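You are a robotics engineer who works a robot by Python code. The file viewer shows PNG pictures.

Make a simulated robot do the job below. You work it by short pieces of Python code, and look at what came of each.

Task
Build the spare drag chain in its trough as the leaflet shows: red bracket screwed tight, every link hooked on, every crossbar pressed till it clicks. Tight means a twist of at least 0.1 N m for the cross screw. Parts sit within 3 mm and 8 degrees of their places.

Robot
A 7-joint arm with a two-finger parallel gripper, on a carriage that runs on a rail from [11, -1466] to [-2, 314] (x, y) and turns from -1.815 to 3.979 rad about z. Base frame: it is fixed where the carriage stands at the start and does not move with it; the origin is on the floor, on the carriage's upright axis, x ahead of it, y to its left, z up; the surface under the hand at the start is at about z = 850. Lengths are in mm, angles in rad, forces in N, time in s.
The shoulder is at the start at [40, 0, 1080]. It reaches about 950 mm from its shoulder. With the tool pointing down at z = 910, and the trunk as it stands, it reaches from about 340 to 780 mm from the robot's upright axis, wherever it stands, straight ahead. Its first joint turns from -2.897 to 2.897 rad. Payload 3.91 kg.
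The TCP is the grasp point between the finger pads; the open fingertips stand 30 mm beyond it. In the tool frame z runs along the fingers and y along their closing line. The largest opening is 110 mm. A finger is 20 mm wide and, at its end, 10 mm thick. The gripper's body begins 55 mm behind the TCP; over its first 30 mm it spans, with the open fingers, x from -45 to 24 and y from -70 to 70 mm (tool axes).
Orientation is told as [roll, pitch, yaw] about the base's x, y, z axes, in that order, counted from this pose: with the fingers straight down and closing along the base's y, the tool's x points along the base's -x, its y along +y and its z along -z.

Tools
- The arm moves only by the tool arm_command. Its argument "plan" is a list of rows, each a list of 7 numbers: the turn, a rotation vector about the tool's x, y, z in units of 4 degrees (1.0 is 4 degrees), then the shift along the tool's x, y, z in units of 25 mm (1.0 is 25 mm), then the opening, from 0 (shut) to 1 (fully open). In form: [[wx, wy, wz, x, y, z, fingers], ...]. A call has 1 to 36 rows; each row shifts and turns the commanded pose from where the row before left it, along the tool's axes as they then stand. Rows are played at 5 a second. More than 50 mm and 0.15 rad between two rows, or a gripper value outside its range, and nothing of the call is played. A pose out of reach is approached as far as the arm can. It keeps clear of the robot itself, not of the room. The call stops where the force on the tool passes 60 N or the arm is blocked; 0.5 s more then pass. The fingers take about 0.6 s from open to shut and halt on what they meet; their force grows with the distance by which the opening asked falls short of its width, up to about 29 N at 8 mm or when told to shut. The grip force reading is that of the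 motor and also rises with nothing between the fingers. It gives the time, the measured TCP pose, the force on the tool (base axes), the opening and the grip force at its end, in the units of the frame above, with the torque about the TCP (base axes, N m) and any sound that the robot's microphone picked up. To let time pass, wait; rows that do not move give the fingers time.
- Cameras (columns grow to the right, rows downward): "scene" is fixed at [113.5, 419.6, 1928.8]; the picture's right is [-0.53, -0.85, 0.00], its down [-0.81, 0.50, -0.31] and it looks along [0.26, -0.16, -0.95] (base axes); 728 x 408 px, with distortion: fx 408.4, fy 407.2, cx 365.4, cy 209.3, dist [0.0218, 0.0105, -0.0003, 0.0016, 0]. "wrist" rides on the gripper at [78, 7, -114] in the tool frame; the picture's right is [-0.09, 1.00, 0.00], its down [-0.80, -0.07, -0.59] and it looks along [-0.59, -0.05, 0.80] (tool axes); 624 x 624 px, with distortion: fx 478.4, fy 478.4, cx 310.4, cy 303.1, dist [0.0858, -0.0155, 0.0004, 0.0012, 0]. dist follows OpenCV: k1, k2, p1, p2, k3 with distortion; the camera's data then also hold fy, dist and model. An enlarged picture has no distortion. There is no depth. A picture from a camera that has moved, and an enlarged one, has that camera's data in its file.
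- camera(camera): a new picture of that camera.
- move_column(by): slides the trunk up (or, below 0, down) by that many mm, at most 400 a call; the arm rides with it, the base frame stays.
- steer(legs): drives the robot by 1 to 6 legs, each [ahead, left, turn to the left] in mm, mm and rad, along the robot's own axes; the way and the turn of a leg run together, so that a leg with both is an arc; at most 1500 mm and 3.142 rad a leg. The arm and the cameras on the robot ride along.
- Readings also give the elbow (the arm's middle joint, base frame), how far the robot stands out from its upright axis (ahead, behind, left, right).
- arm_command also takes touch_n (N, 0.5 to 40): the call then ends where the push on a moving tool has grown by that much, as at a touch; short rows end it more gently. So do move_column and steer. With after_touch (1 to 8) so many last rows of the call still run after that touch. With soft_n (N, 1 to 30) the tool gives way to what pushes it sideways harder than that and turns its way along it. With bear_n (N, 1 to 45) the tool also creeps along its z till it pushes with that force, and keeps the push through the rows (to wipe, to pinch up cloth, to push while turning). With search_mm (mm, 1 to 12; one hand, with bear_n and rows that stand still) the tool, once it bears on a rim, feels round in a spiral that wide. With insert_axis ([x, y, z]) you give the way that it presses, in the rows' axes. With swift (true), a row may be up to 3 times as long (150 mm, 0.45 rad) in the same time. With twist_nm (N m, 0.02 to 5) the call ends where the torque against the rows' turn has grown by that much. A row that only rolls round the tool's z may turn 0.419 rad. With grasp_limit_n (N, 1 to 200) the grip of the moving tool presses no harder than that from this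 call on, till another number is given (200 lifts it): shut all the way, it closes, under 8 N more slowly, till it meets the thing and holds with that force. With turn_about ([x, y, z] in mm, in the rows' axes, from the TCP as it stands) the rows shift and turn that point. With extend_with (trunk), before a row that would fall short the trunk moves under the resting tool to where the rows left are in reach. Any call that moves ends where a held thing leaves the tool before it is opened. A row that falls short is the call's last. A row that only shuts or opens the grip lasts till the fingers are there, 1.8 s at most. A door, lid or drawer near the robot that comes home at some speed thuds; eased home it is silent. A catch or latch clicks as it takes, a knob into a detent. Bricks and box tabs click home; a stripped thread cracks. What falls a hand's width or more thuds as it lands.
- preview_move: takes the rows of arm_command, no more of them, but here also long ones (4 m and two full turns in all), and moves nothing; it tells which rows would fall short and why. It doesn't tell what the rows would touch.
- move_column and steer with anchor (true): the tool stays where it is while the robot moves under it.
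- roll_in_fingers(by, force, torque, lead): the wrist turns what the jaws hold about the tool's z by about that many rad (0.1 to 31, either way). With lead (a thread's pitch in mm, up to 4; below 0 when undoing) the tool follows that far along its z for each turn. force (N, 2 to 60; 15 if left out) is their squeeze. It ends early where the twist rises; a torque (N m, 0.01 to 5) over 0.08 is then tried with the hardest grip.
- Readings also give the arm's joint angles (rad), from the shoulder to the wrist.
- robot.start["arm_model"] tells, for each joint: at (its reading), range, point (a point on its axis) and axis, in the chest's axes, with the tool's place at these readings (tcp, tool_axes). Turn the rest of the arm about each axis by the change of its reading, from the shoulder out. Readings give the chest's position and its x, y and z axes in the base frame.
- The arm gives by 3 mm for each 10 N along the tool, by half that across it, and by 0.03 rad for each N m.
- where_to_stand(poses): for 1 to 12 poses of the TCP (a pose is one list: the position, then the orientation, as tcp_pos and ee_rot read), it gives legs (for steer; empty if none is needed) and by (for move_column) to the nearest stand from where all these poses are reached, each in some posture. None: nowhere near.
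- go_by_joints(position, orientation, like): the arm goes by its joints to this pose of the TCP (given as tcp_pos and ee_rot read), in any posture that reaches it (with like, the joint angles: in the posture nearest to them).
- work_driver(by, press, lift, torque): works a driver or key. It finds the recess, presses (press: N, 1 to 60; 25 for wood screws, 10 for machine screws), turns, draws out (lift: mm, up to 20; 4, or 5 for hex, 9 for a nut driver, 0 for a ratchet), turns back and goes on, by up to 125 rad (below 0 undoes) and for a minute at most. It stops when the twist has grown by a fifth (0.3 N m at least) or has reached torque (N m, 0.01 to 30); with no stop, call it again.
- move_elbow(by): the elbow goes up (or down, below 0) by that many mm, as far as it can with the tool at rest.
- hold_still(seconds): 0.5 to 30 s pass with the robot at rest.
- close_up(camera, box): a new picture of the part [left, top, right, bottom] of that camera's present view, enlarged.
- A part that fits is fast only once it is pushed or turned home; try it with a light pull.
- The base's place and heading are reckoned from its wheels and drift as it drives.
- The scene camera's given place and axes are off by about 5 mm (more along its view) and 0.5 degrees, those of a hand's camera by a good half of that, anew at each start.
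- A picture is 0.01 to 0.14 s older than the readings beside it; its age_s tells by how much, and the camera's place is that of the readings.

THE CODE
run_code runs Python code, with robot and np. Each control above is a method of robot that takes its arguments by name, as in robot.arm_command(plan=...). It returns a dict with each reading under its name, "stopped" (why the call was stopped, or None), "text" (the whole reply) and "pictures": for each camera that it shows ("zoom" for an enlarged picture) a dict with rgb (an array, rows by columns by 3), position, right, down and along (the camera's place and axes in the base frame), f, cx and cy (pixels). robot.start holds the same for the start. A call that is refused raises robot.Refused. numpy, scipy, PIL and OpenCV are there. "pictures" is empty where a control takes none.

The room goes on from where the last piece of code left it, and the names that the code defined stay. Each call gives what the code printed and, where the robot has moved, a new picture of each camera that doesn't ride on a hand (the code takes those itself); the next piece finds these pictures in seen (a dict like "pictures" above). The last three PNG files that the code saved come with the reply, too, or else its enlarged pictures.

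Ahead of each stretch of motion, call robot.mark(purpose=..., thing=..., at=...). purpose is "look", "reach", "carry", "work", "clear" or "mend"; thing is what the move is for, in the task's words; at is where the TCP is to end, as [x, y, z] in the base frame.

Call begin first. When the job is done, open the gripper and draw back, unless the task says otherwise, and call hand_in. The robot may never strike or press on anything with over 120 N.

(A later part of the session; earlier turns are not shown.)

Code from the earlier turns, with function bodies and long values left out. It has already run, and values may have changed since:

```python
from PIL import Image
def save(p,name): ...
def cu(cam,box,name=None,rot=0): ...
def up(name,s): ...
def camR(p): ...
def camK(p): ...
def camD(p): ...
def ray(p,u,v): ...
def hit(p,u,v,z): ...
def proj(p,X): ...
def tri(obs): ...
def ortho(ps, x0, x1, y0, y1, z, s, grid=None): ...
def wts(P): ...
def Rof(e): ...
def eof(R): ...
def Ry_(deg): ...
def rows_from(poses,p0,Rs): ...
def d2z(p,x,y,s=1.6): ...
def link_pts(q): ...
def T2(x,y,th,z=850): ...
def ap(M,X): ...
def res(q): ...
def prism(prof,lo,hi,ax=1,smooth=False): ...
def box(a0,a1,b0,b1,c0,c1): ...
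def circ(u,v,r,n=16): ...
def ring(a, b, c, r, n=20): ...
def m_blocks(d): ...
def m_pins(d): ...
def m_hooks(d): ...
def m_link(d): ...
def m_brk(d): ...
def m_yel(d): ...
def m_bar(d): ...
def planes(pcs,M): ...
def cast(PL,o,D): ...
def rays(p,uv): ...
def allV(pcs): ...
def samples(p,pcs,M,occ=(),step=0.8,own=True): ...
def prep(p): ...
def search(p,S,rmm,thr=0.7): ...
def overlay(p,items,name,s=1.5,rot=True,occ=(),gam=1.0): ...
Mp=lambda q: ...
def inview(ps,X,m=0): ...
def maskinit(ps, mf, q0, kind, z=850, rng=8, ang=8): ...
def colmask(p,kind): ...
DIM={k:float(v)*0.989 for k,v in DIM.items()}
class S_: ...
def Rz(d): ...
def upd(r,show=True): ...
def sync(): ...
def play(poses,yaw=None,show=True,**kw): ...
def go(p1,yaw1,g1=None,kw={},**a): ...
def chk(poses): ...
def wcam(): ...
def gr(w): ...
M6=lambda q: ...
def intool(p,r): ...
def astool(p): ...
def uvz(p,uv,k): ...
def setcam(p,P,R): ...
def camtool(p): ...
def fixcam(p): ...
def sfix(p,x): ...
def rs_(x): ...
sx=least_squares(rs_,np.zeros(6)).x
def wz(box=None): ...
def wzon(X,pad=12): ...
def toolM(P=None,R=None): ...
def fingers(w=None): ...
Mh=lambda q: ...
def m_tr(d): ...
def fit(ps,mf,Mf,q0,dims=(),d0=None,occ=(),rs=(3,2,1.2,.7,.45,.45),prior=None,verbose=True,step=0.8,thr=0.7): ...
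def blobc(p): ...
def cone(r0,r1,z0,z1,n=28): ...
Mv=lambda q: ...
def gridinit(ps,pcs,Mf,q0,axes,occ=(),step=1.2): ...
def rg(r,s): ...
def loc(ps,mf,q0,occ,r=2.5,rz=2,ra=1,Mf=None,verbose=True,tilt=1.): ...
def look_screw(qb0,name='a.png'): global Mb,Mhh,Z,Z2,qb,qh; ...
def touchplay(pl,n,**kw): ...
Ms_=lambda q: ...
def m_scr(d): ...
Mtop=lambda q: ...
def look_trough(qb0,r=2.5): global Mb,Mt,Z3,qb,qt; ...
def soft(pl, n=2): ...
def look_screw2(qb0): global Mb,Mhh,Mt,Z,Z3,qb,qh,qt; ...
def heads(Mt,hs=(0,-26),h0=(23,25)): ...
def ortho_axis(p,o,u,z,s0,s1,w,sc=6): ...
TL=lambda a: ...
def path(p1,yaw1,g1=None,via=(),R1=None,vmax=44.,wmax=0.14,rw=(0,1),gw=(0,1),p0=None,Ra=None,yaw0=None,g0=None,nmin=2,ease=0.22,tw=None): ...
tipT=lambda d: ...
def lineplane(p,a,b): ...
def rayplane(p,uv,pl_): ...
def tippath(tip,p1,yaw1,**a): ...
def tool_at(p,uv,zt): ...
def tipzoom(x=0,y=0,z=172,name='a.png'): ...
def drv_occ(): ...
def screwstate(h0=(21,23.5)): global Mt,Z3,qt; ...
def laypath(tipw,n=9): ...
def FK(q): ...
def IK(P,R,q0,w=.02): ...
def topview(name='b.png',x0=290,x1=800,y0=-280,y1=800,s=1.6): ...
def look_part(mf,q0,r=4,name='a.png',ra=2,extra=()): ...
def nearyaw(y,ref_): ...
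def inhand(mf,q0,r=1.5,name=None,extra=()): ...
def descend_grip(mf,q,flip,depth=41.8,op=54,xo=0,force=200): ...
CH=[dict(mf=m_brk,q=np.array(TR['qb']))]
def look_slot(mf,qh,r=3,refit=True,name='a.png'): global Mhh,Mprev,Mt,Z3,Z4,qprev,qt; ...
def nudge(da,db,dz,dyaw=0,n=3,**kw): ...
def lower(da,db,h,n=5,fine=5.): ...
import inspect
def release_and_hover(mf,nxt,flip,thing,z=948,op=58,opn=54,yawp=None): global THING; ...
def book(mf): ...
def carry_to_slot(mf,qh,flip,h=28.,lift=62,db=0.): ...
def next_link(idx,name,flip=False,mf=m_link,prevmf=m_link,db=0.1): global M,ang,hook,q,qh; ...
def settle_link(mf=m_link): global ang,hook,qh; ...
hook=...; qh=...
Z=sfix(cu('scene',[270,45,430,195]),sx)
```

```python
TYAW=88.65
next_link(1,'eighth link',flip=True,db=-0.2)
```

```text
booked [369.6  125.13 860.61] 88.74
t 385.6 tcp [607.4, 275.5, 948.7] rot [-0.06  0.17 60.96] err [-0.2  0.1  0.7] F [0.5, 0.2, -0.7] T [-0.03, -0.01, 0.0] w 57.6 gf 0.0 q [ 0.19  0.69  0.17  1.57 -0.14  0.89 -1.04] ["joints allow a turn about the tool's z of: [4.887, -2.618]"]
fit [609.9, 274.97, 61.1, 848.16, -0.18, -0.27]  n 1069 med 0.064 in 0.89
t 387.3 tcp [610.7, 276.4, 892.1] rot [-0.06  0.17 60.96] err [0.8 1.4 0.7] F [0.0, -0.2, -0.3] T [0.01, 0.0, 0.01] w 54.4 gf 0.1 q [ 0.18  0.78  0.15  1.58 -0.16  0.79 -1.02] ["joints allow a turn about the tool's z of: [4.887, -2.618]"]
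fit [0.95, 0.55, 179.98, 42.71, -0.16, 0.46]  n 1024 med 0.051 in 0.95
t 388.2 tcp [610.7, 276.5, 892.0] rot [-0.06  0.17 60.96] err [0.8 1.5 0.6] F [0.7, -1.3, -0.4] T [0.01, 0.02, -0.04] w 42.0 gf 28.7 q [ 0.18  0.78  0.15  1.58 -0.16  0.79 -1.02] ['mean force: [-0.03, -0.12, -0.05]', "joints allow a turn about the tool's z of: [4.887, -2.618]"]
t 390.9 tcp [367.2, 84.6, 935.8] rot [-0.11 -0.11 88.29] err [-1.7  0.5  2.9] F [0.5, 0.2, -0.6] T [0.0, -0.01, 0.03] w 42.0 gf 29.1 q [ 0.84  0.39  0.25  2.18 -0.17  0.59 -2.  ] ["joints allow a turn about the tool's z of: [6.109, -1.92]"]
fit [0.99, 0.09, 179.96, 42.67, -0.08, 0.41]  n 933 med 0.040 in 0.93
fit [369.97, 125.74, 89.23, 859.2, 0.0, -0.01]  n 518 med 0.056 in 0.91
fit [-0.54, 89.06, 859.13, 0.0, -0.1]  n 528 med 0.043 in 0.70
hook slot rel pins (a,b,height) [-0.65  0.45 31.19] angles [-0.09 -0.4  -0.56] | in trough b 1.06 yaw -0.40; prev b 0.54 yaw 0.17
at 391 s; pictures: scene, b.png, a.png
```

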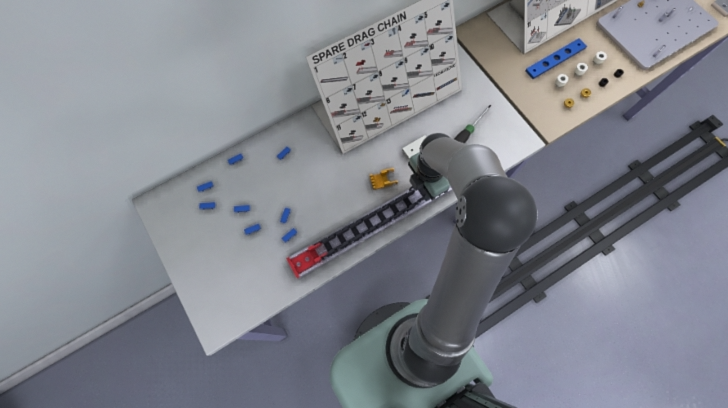

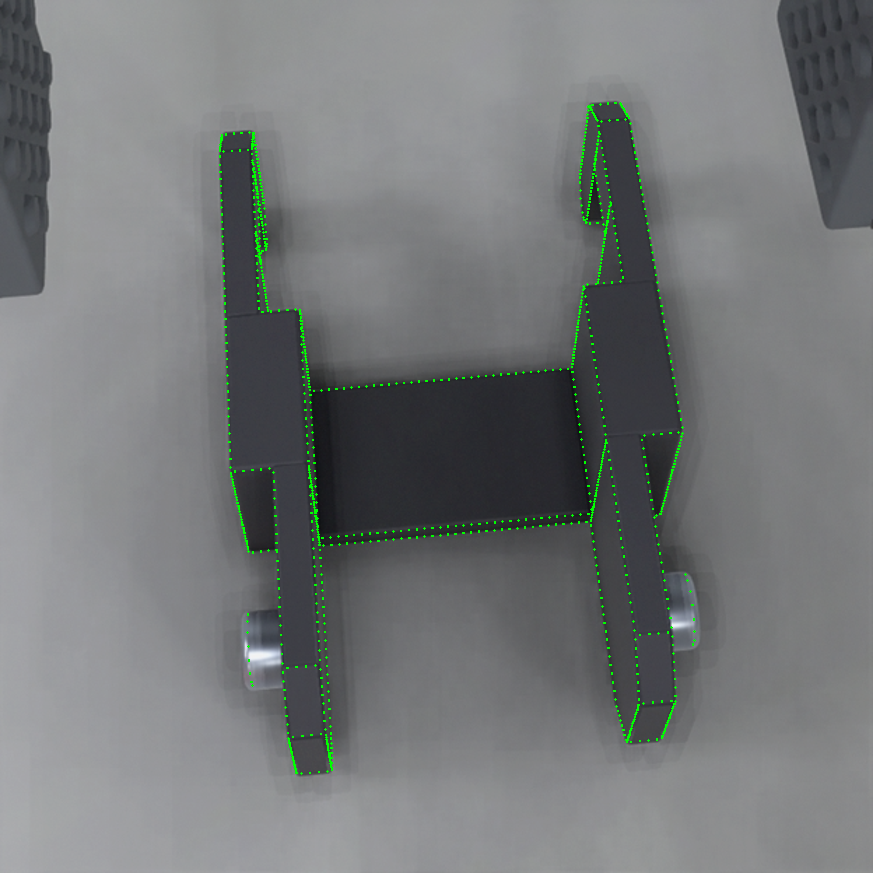

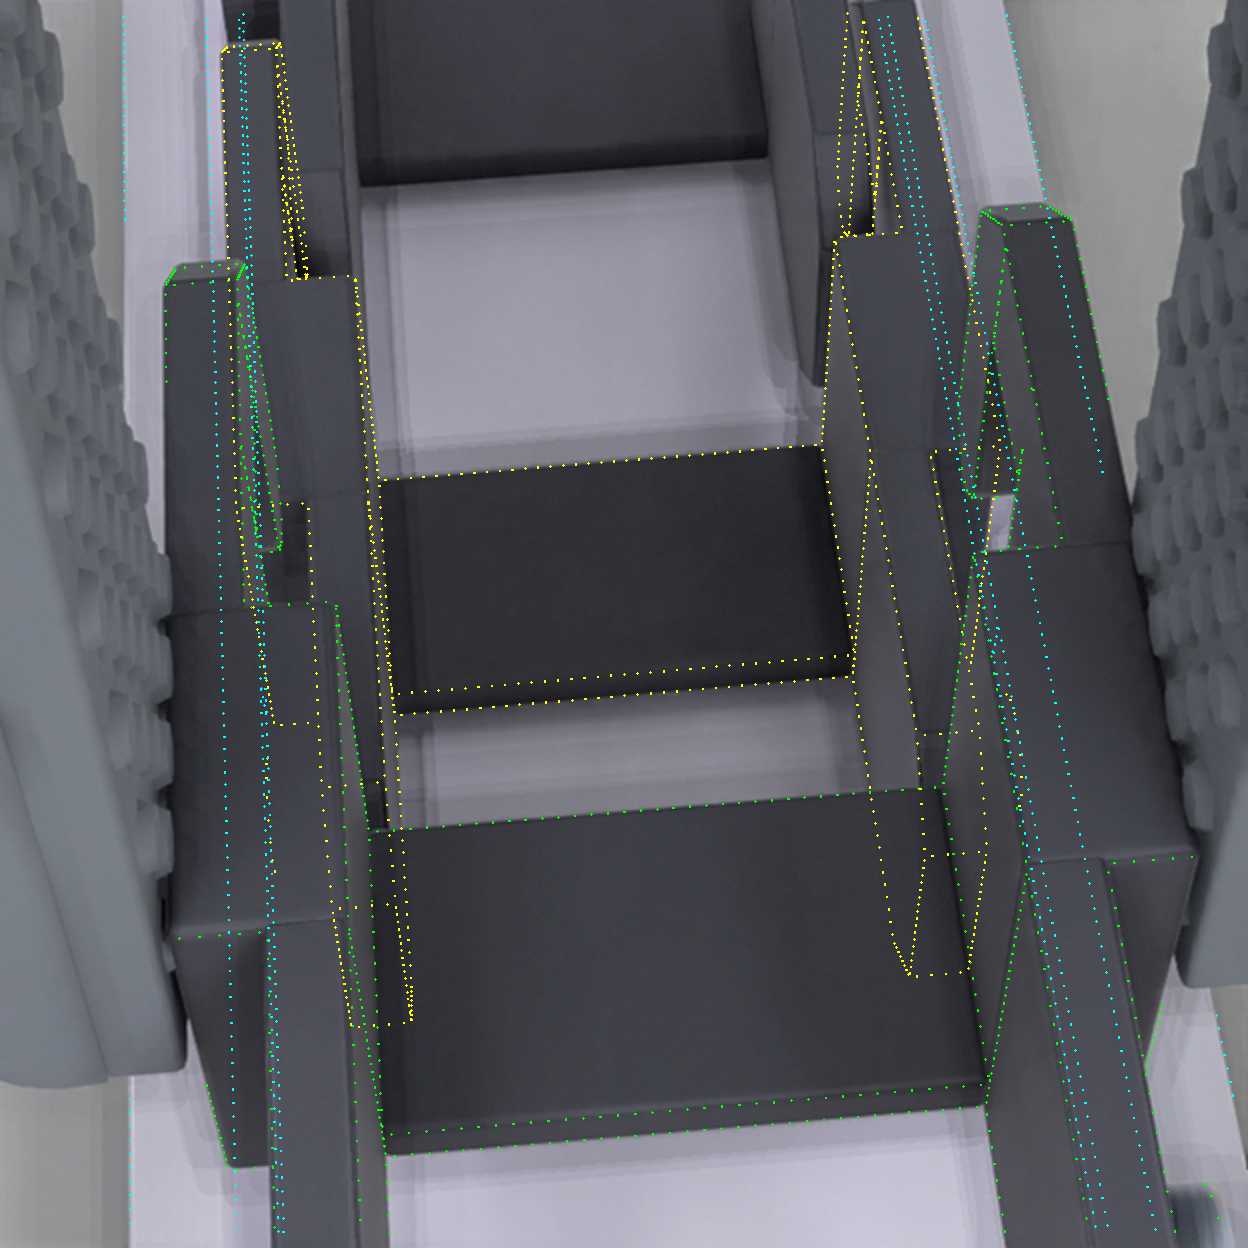

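```python
nudge(0.3,-0.45,-3.8,dyaw=0.3)
qh,hook,ang=look_slot(m_link,qh,r=2,refit=False,name='b.png')
if abs(hook[1])<=.6 and abs(hook[0])<=1.3:
    lower(-.3*hook[0],-.4*(hook[1]+.1),hook[2])
    qh,hook,ang=look_slot(m_link,qh,r=2,refit=True)
```

```text
t 391.8 tcp [368.5, 85.6, 930.3] rot [-0.23 -0.17 88.81] err [-0.8  1.2  1.2] F [0.3, 0.1, -0.1] T [0.0, 0.0, 0.01] w 42.0 gf 28.9 q [ 0.84  0.4   0.25  2.18 -0.17  0.57 -2.  ] ["joints allow a turn about the tool's z of: [6.109, -1.92]"]
fit [369.77, 125.01, 89.03, 860.54, -0.0, -0.01]  n 496 med 0.055 in 0.91
fit [-0.55, 88.85, 860.42, 0.0, -0.12]  n 501 med 0.045 in 0.69
hook slot rel pins (a,b,height) [ 0.38 -0.17 26.05] angles [-0.08 -0.4  -0.06] | in trough b 0.28 yaw 0.12; prev b 0.55 yaw 0.18
t 394.6 tcp [368.2, 84.9, 903.4] rot [-0.23 -0.17 88.81] err [-1.1  0.6  4.5] F [-0.2, 0.3, -0.3] T [0.03, -0.03, 0.0] w 42.0 gf 29.3 q [ 0.82  0.46  0.23  2.19 -0.2   0.51 -1.98] ["joints allow a turn about the tool's z of: [6.109, -1.92]", "stopped in row 12: the force on the tool changed by as much as was asked; the commanded pose now lies on the row's line, as far along as the tool got"]
STOPPED stopped in row 12: the force on the tool changed by as much as was asked; the commanded pose now lies on the row's line, as far along as the tool got
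went down 25.7 of 26.1
fit [1.07, 0.1, 180.0, 42.5, -0.0, 0.35]  n 874 med 0.055 in 0.91
fit [370.47, 125.83, 88.89, 860.45, -0.0, -0.01]  n 524 med 0.044 in 0.94
fit [-0.46, 88.87, 860.38, 0.0, -0.08]  n 494 med 0.045 in 0.72
hook slot rel pins (a,b,height) [-0.65  0.49  0.58] angles [-0.   -0.34  0.04] | in trough b 0.92 yaw 0.06; prev b 0.46 yaw 0.03
at 395 s; pictures: scene, b.png, a.png
```

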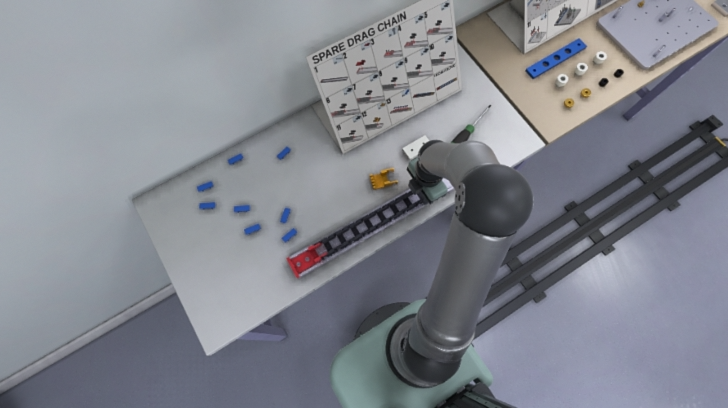

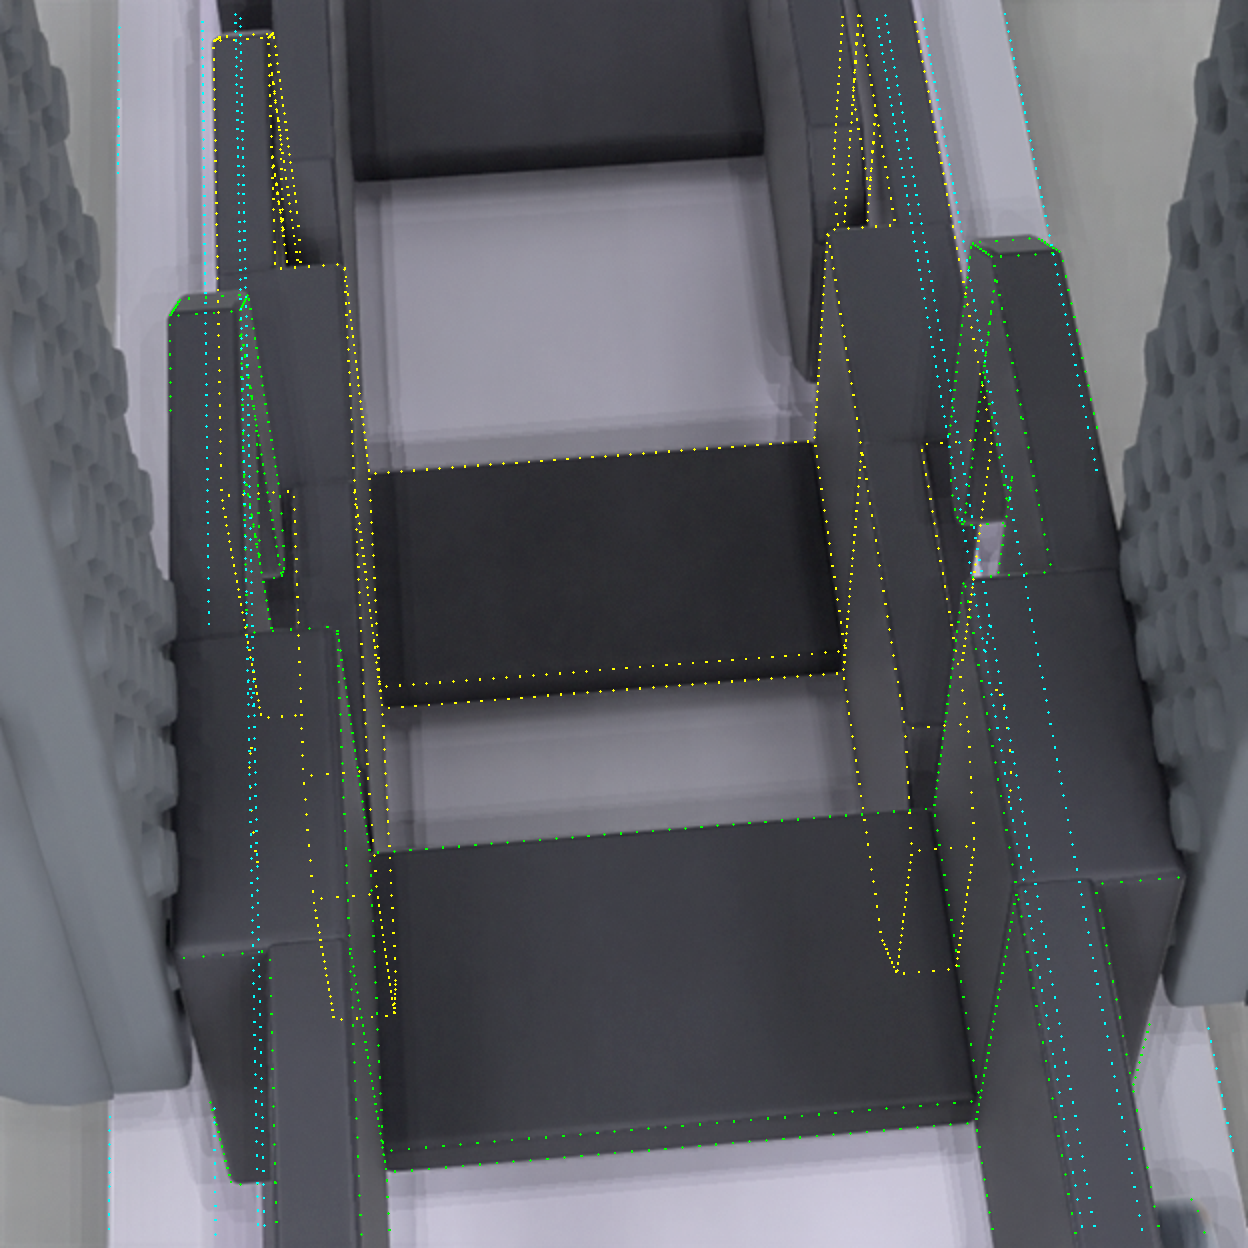

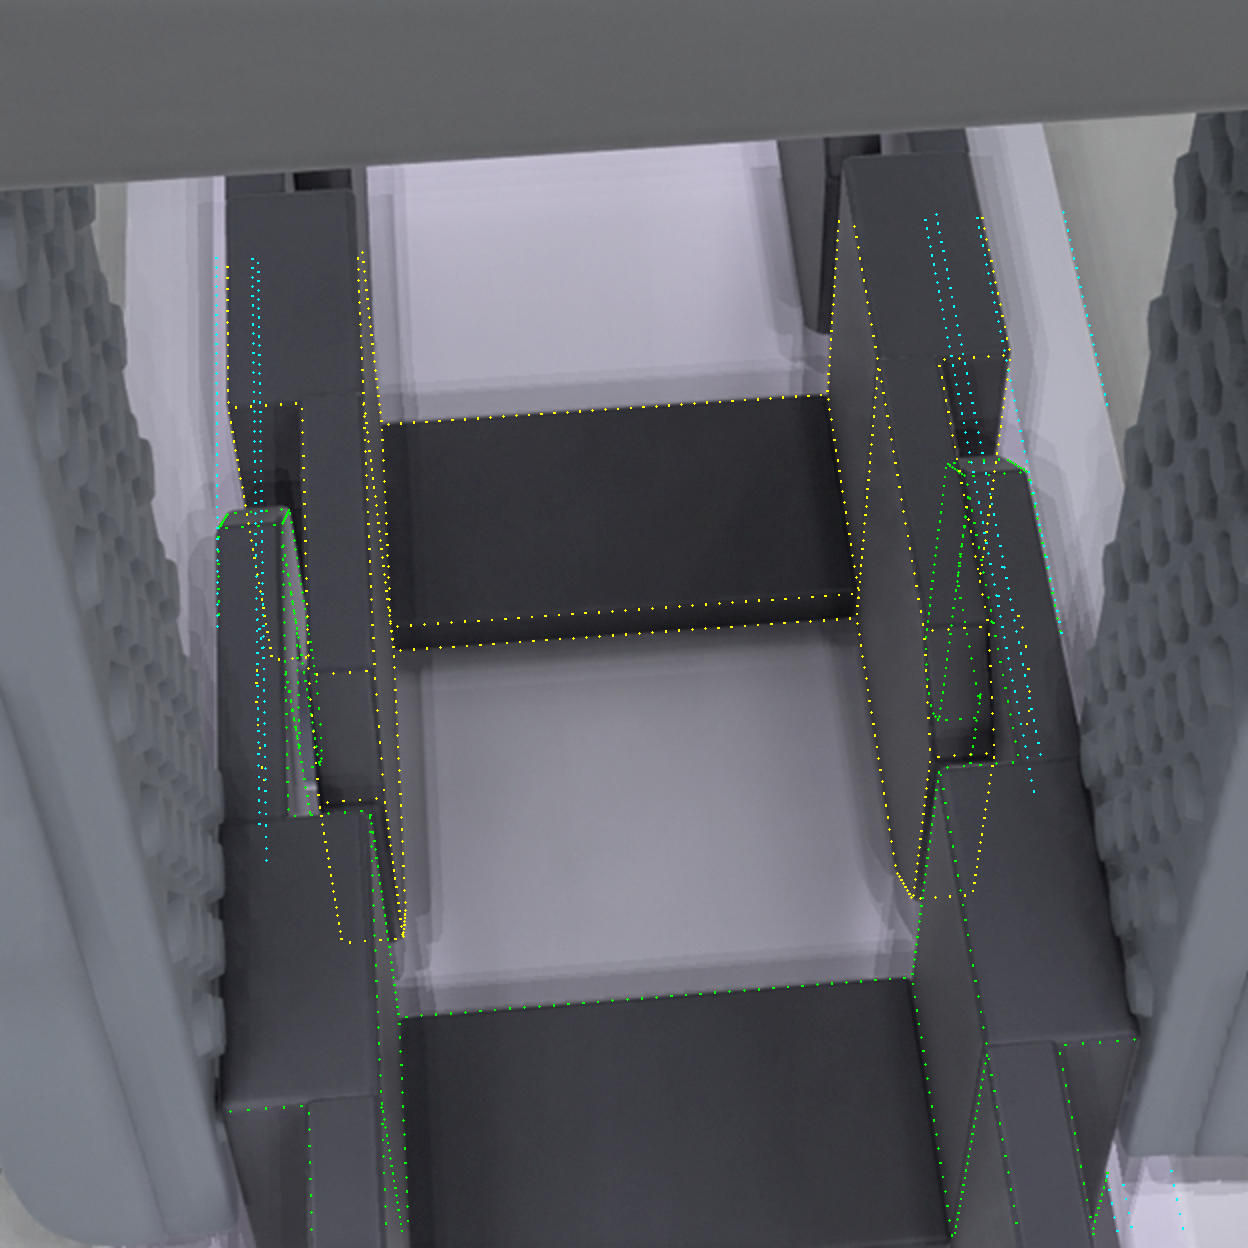

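```python
Zy=sfix(cu('scene',[322,145,443,213]),sx)
qy=gridinit([Zy],m_yel(DIM),M6,[466,138,255,850.3,0,0],{0:rg(8,1),1:rg(8,1),2:rg(6,2)},())
qy,_,My=fit([Zy],m_yel,M6,qy,rs=(2,1.2,.8,.6),prior=[0,0,0,5,5,5])
overlay(Zy,[(m_yel(DIM),My)],'a.png',s=1.8,rot=False)
```

```text
fit [464.66, 139.36, 251.91, 850.3, 0.0, 0.02]  n 949 med 0.231 in 0.45
at 395 s; pictures: a.png
```

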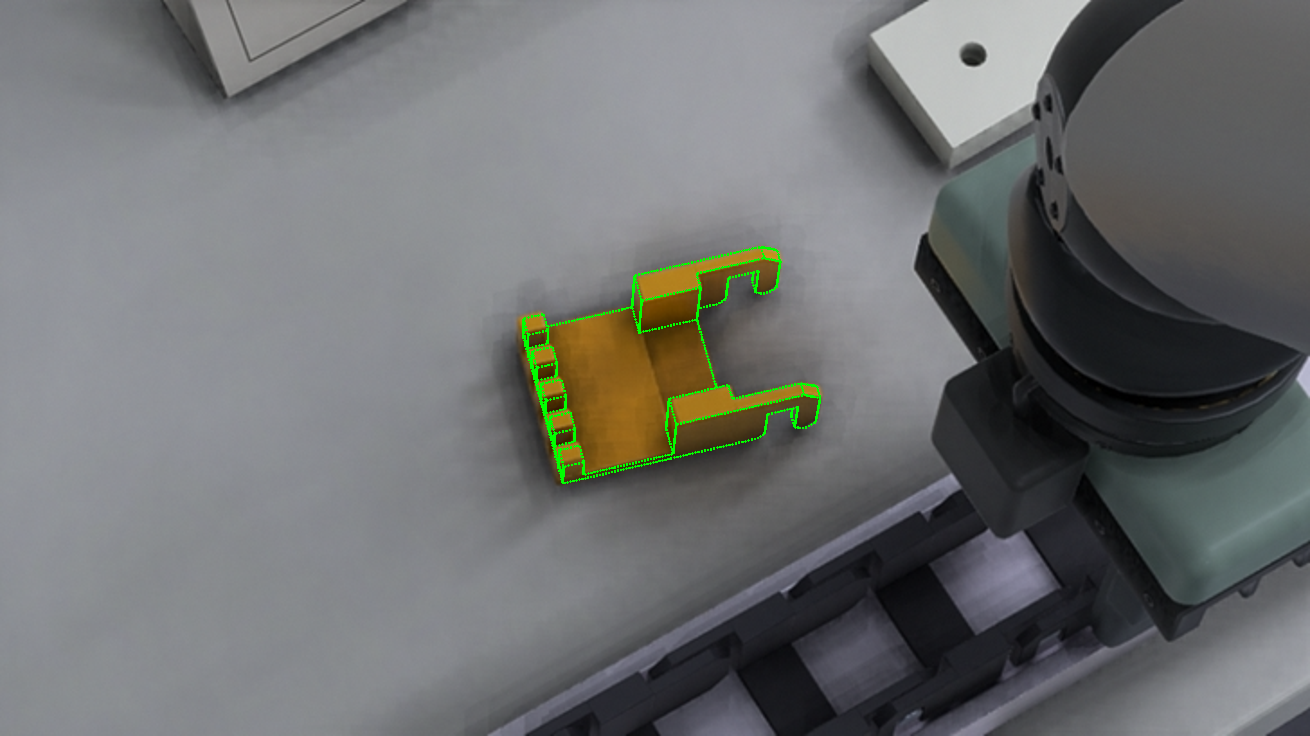

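```python
book(m_link)
release_and_hover(m_yel,qy[:3],False,'yellow end piece')
q,M=look_part(m_yel,[*qy[:3],850.3,0,0],name='b.png')
```

```text
booked [369.17  83.2  860.9 ] 88.93
t 397.4 tcp [463.1, 140.4, 947.5] rot [-0.11  0.11 71.96] err [-1.6  1.  -0.5] F [-0.3, 0.1, 0.0] T [0.0, 0.0, 0.02] w 57.3 gf 0.0 q [ 0.58  0.46  0.22  1.99 -0.15  0.7  -1.52] ["joints allow a turn about the tool's z of: [5.585, -2.269]"]
fit [465.5, 139.26, 252.29, 849.26, 0.11, 0.38]  n 1075 med 0.083 in 0.78
at 397 s; pictures: scene, b.png
```

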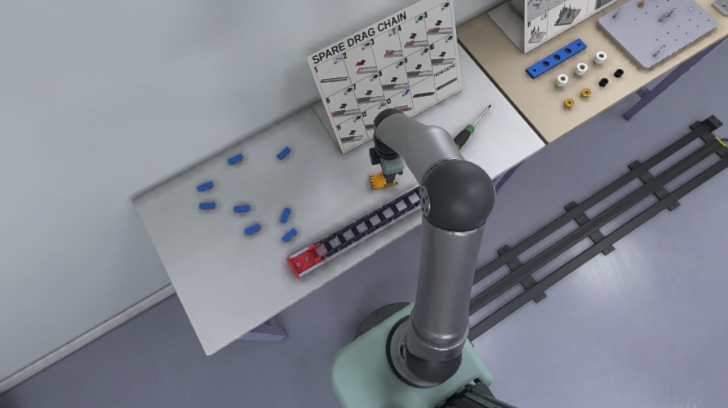

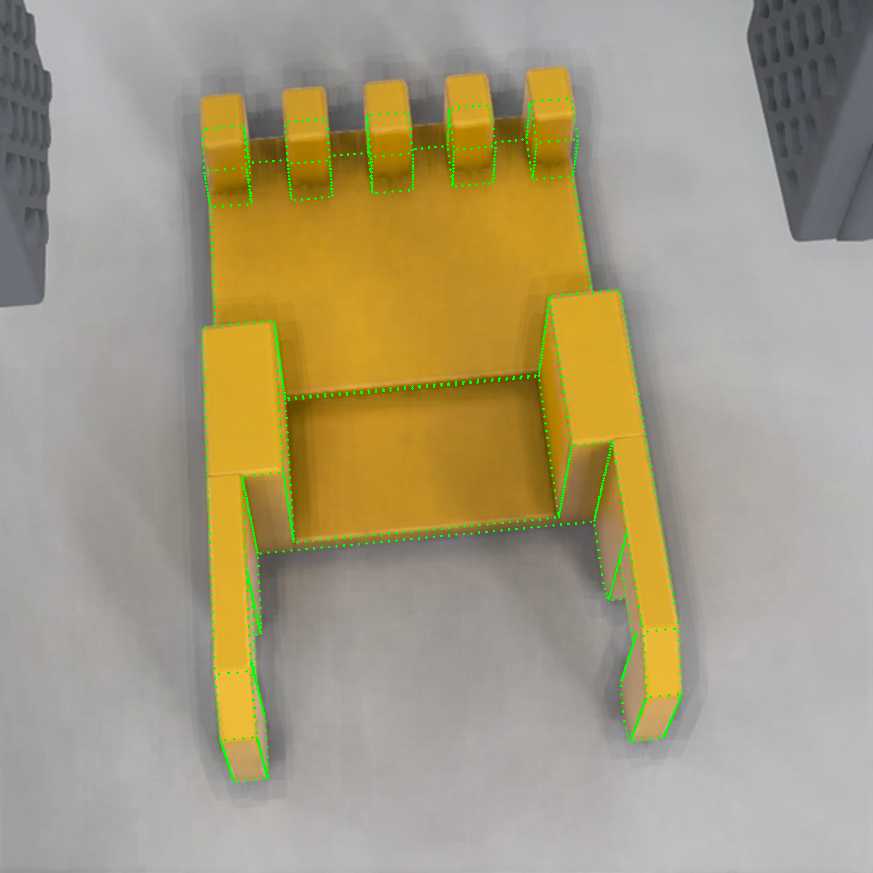

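```python
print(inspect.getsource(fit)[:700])
Zw=wzon(ap(M6(q),allV(m_yel(DIM))),22)
DIM.update(yL=39.5,yT=4.3,yh=13.)
q2,dd,M2=fit([Zw],m_yel,M6,q,dims=['yL','yT','yh','yt'],occ=fingers(),rs=(1.5,1,.7,.5,.35),prior=[0,0,0,.05,1,1])
overlay(Zw,[(m_yel(dd),M2)],'b.png',s=1.4)
Zt=sfix(cu('scene',[395,150,516,218]),sx)
Image.fromarray(np.asarray(Zt['rgb'])).resize((1456,818),Image.BICUBIC).save('a.png')
```

```text
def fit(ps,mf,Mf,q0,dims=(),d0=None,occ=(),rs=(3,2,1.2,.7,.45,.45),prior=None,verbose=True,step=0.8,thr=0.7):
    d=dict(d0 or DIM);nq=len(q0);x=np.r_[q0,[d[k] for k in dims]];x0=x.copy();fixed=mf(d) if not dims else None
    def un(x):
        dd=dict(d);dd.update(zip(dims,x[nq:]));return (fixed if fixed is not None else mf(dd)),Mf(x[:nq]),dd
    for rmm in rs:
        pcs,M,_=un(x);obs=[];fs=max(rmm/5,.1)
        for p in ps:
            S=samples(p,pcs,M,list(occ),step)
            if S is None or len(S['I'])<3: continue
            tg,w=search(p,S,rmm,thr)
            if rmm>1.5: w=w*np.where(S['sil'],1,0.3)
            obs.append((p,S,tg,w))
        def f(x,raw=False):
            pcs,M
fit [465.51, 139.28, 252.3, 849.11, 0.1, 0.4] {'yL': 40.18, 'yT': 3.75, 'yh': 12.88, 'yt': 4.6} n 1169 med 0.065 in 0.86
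at 397 s; pictures: b.png, a.png
```

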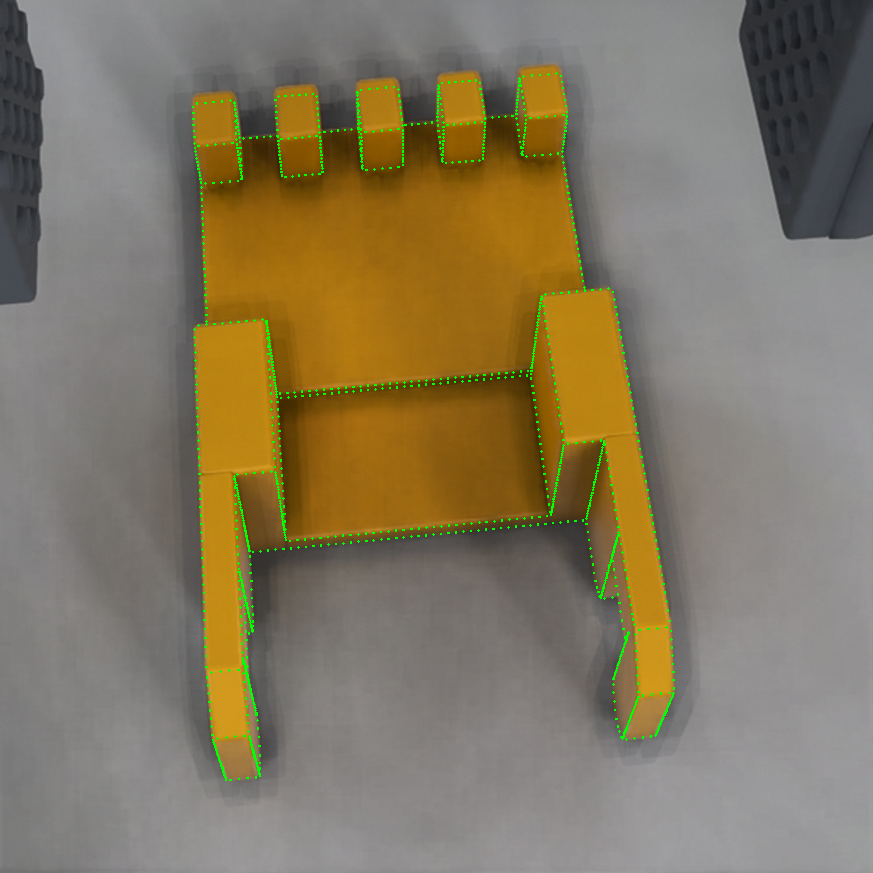

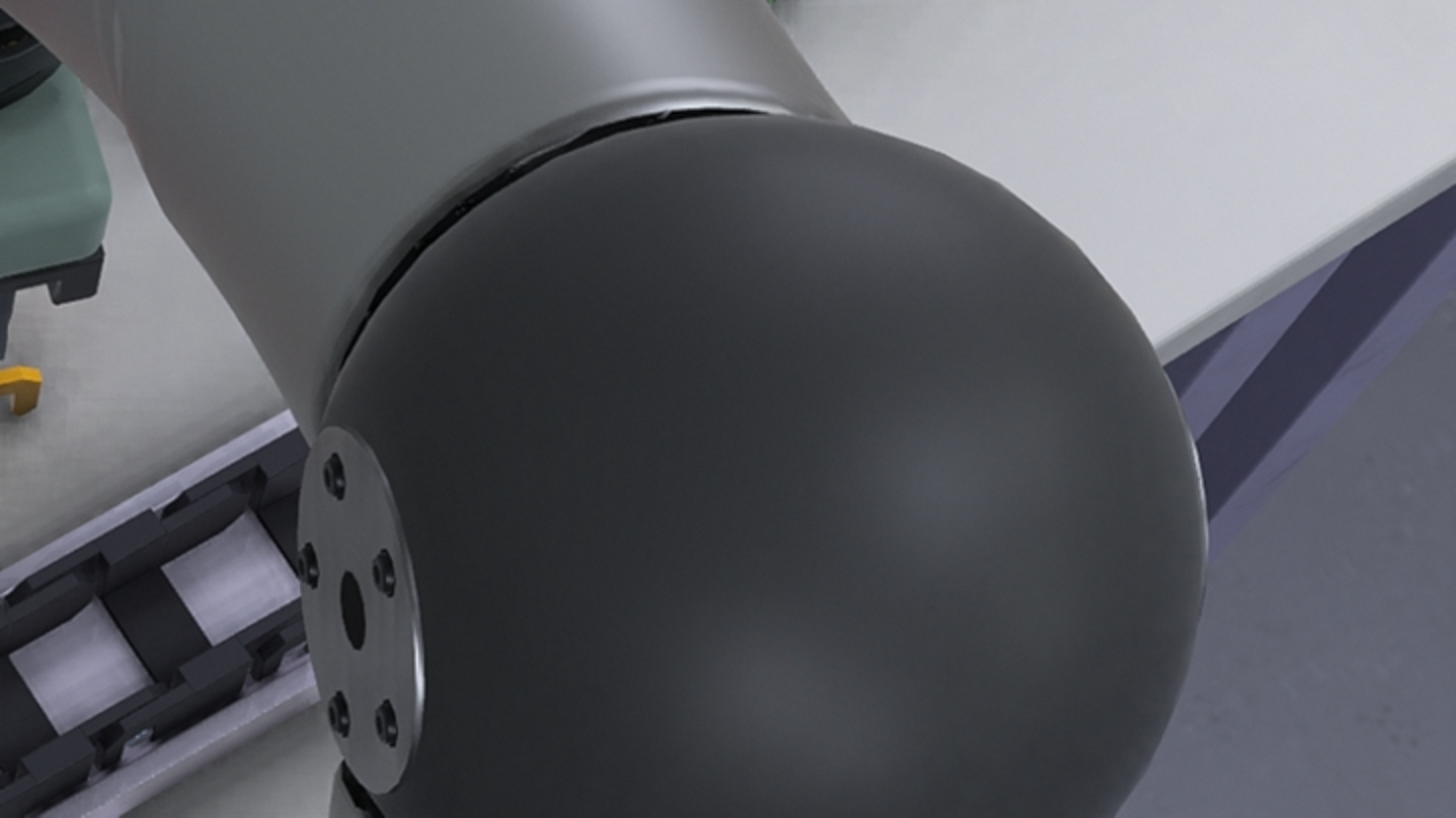

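```python
DIM.update(yL=40.2,yT=3.8,yh=13.2,yt=4.6)
q=q2;q[3]=max(q[3],849.6)
qh=descend_grip(m_yel,q,False)
if qh is not None:
    carry_to_slot(m_yel,qh,False,h=29.5,lift=70,db=-0.2)
    qh,hook,ang=look_slot(m_yel,qh);CH[-1]['q']=np.r_[qprev[:3],861.,0,0]
    Image.fromarray(np.asarray(wz()['rgb'])).rotate(180).save('b.png')
```

```text
t 398.9 tcp [464.1, 140.1, 891.9] rot [-0.06  0.17 72.42] err [-1.4  0.8  0.5] F [0.0, 0.8, 0.0] T [-0.02, 0.02, -0.03] w 54.2 gf 0.0 q [ 0.55  0.58  0.19  2.   -0.19  0.58 -1.49] ["joints allow a turn about the tool's z of: [5.585, -2.269]"]
fit [0.52, 0.06, 0.11, 42.65, 0.15, -0.4]  n 1163 med 0.060 in 0.92
t 399.9 tcp [464.1, 140.1, 891.9] rot [-0.06  0.17 72.42] err [-1.4  0.8  0.5] F [0.2, 0.0, -0.3] T [-0.01, 0.02, -0.02] w 42.0 gf 28.8 q [ 0.55  0.58  0.19  2.   -0.19  0.58 -1.49] ['mean force: [-0.29, 0.05, -0.16]', "joints allow a turn about the tool's z of: [5.585, -2.269]"]
t 405.5 tcp [368.2, 40.8, 934.1] rot [  0.11   0.   -91.44] err [-0.3  0.1  1.3] F [0.8, 0.6, -0.6] T [0.01, 0.0, 0.01] w 42.0 gf 28.4 q [ 0.32  0.46 -0.45  2.1   0.33  0.65  0.6 ] ["joints allow a turn about the tool's z of: [3.142, -4.887]"]
fit [0.4, 0.11, 0.09, 42.78, 0.09, -0.62]  n 1074 med 0.057 in 0.91
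fit [368.13, 83.32, 89.06, 859.02, 0.07, 0.0]  n 652 med 0.107 in 0.84
fit [-0.77, 88.99, 858.84, -0.0, -0.01]  n 238 med 0.087 in 0.77
hook slot rel pins (a,b,height) [-0.22 -1.25 30.82] angles [ 0.01  0.62 -0.39] | in trough b -0.43 yaw -0.32; prev b 0.77 yaw 0.07
at 406 s; pictures: scene, a.png, b.png
```

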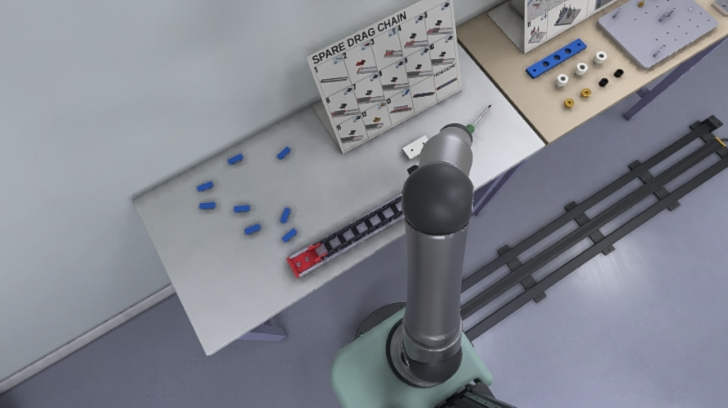

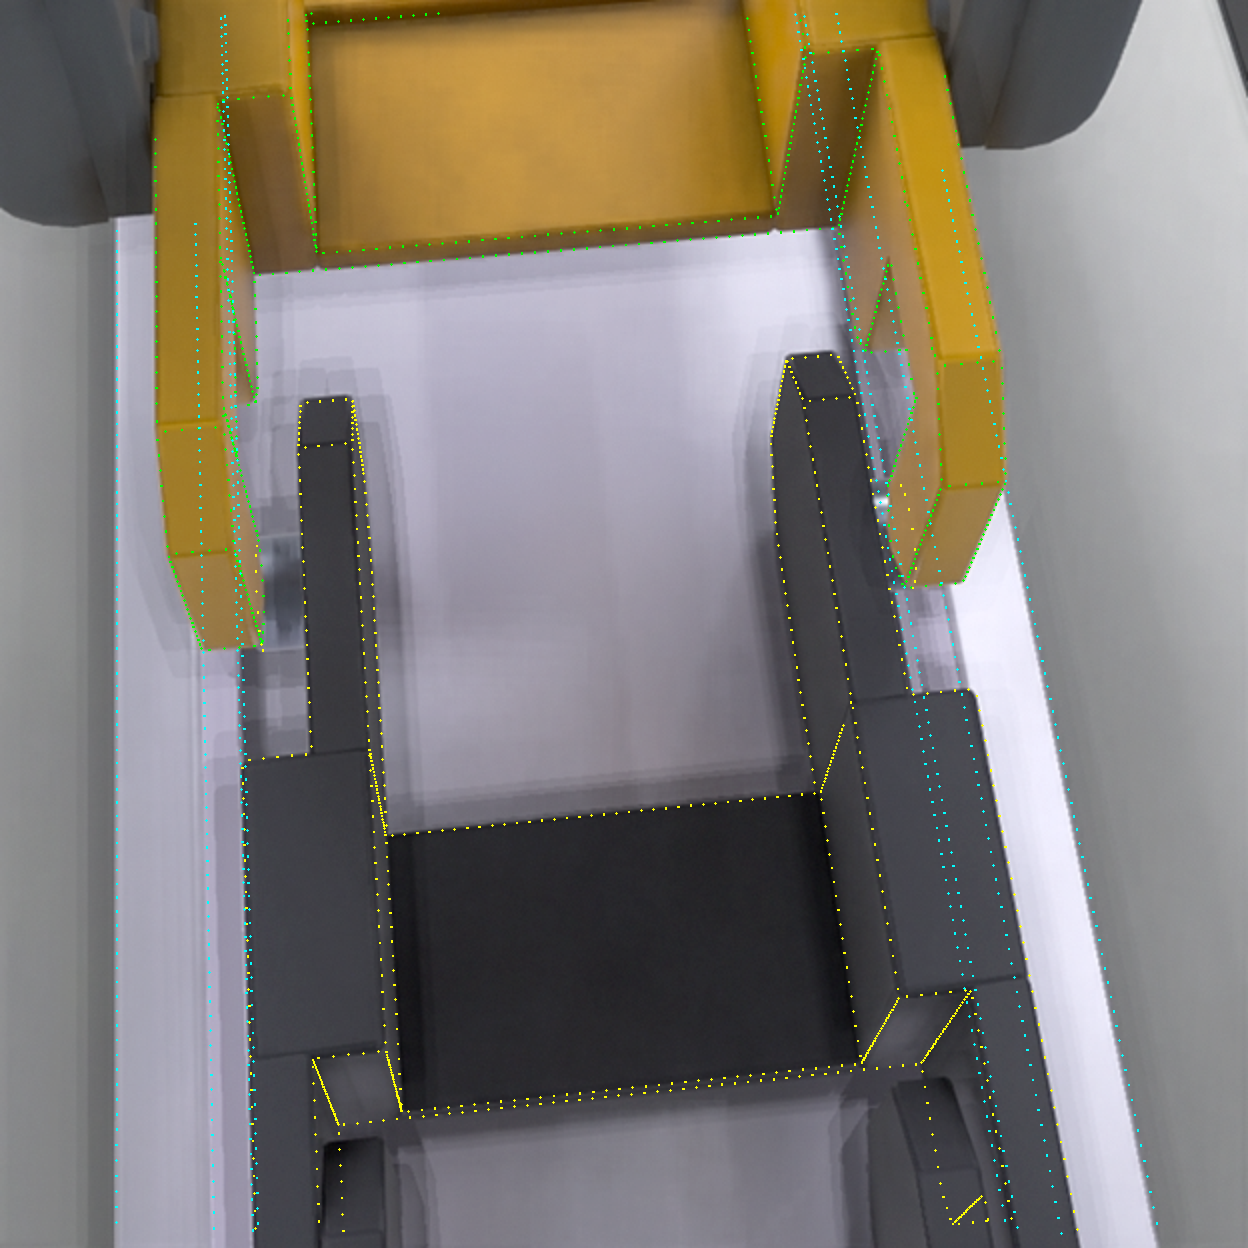

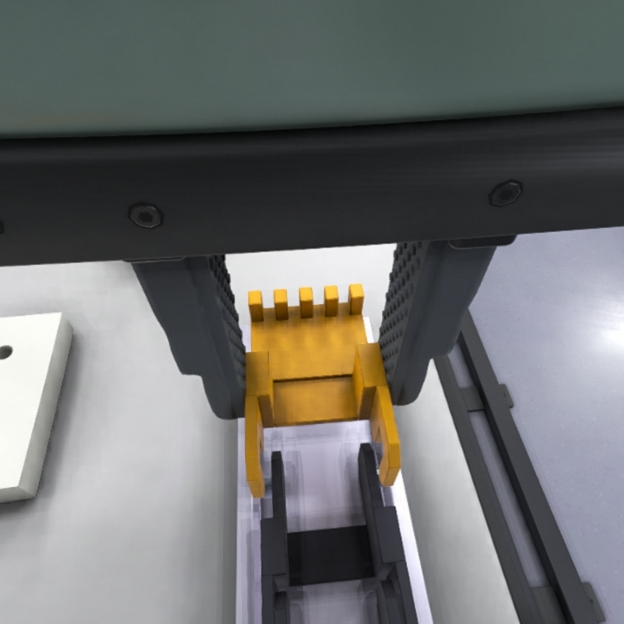

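```python
nudge(0.,0.7,-3.6,dyaw=0.3)
qh,hook,ang=look_slot(m_yel,qh,r=2,refit=False,name='b.png')
if abs(hook[1])<=.6 and abs(hook[0])<=1.3:
    lower(-.3*hook[0],-.4*(hook[1]+.2),hook[2])
    qh,hook,ang=look_slot(m_yel,qh,r=2,refit=True)
```

```text
t 406.4 tcp [368.5, 41.2, 929.7] rot [  0.     0.   -90.87] err [0.7 0.5 0.5] F [0.4, 0.7, -0.3] T [0.01, -0.01, 0.02] w 42.0 gf 28.7 q [ 0.33  0.47 -0.44  2.1   0.34  0.63  0.59] ["joints allow a turn about the tool's z of: [3.142, -4.887]"]
fit [368.24, 82.3, 88.82, 860.25, 0.07, -0.0]  n 655 med 0.098 in 0.90
fit [-0.85, 88.79, 860.0, -0.0, -0.03]  n 220 med 0.046 in 0.91
hook slot rel pins (a,b,height) [ 0.79 -0.41 25.99] angles [0.02 0.62 0.15] | in trough b 0.33 yaw 0.18; prev b 0.85 yaw 0.03
t 409.4 tcp [367.2, 41.8, 903.8] rot [  0.     0.   -90.87] err [-0.5  1.3  4.8] F [-0.2, 0.3, -0.6] T [-0.01, 0.02, -0.04] w 42.0 gf 28.6 q [ 0.36  0.52 -0.41  2.11  0.38  0.57  0.56] ["joints allow a turn about the tool's z of: [3.142, -4.887]", "stopped in row 12: the force on the tool changed by as much as was asked; the commanded pose now lies on the row's line, as far along as the tool got"]
STOPPED stopped in row 12: the force on the tool changed by as much as was asked; the commanded pose now lies on the row's line, as far along as the tool got
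went down 25.4 of 26.0
fit [0.15, 0.12, 0.11, 42.51, 0.0, -1.13]  n 861 med 0.066 in 0.90
fit [369.02, 83.21, 89.05, 860.86, 0.06, -0.0]  n 662 med 0.099 in 0.89
fit [-0.49, 88.68, 860.47, -0.01, -0.03]  n 299 med 0.059 in 0.89
hook slot rel pins (a,b,height) [-0.62  0.46  0.02] angles [-0.06  1.13 -0.1 ] | in trough b 0.72 yaw 0.27; prev b 0.49 yaw 0.36
at 409 s; pictures: scene, b.png, a.png
```

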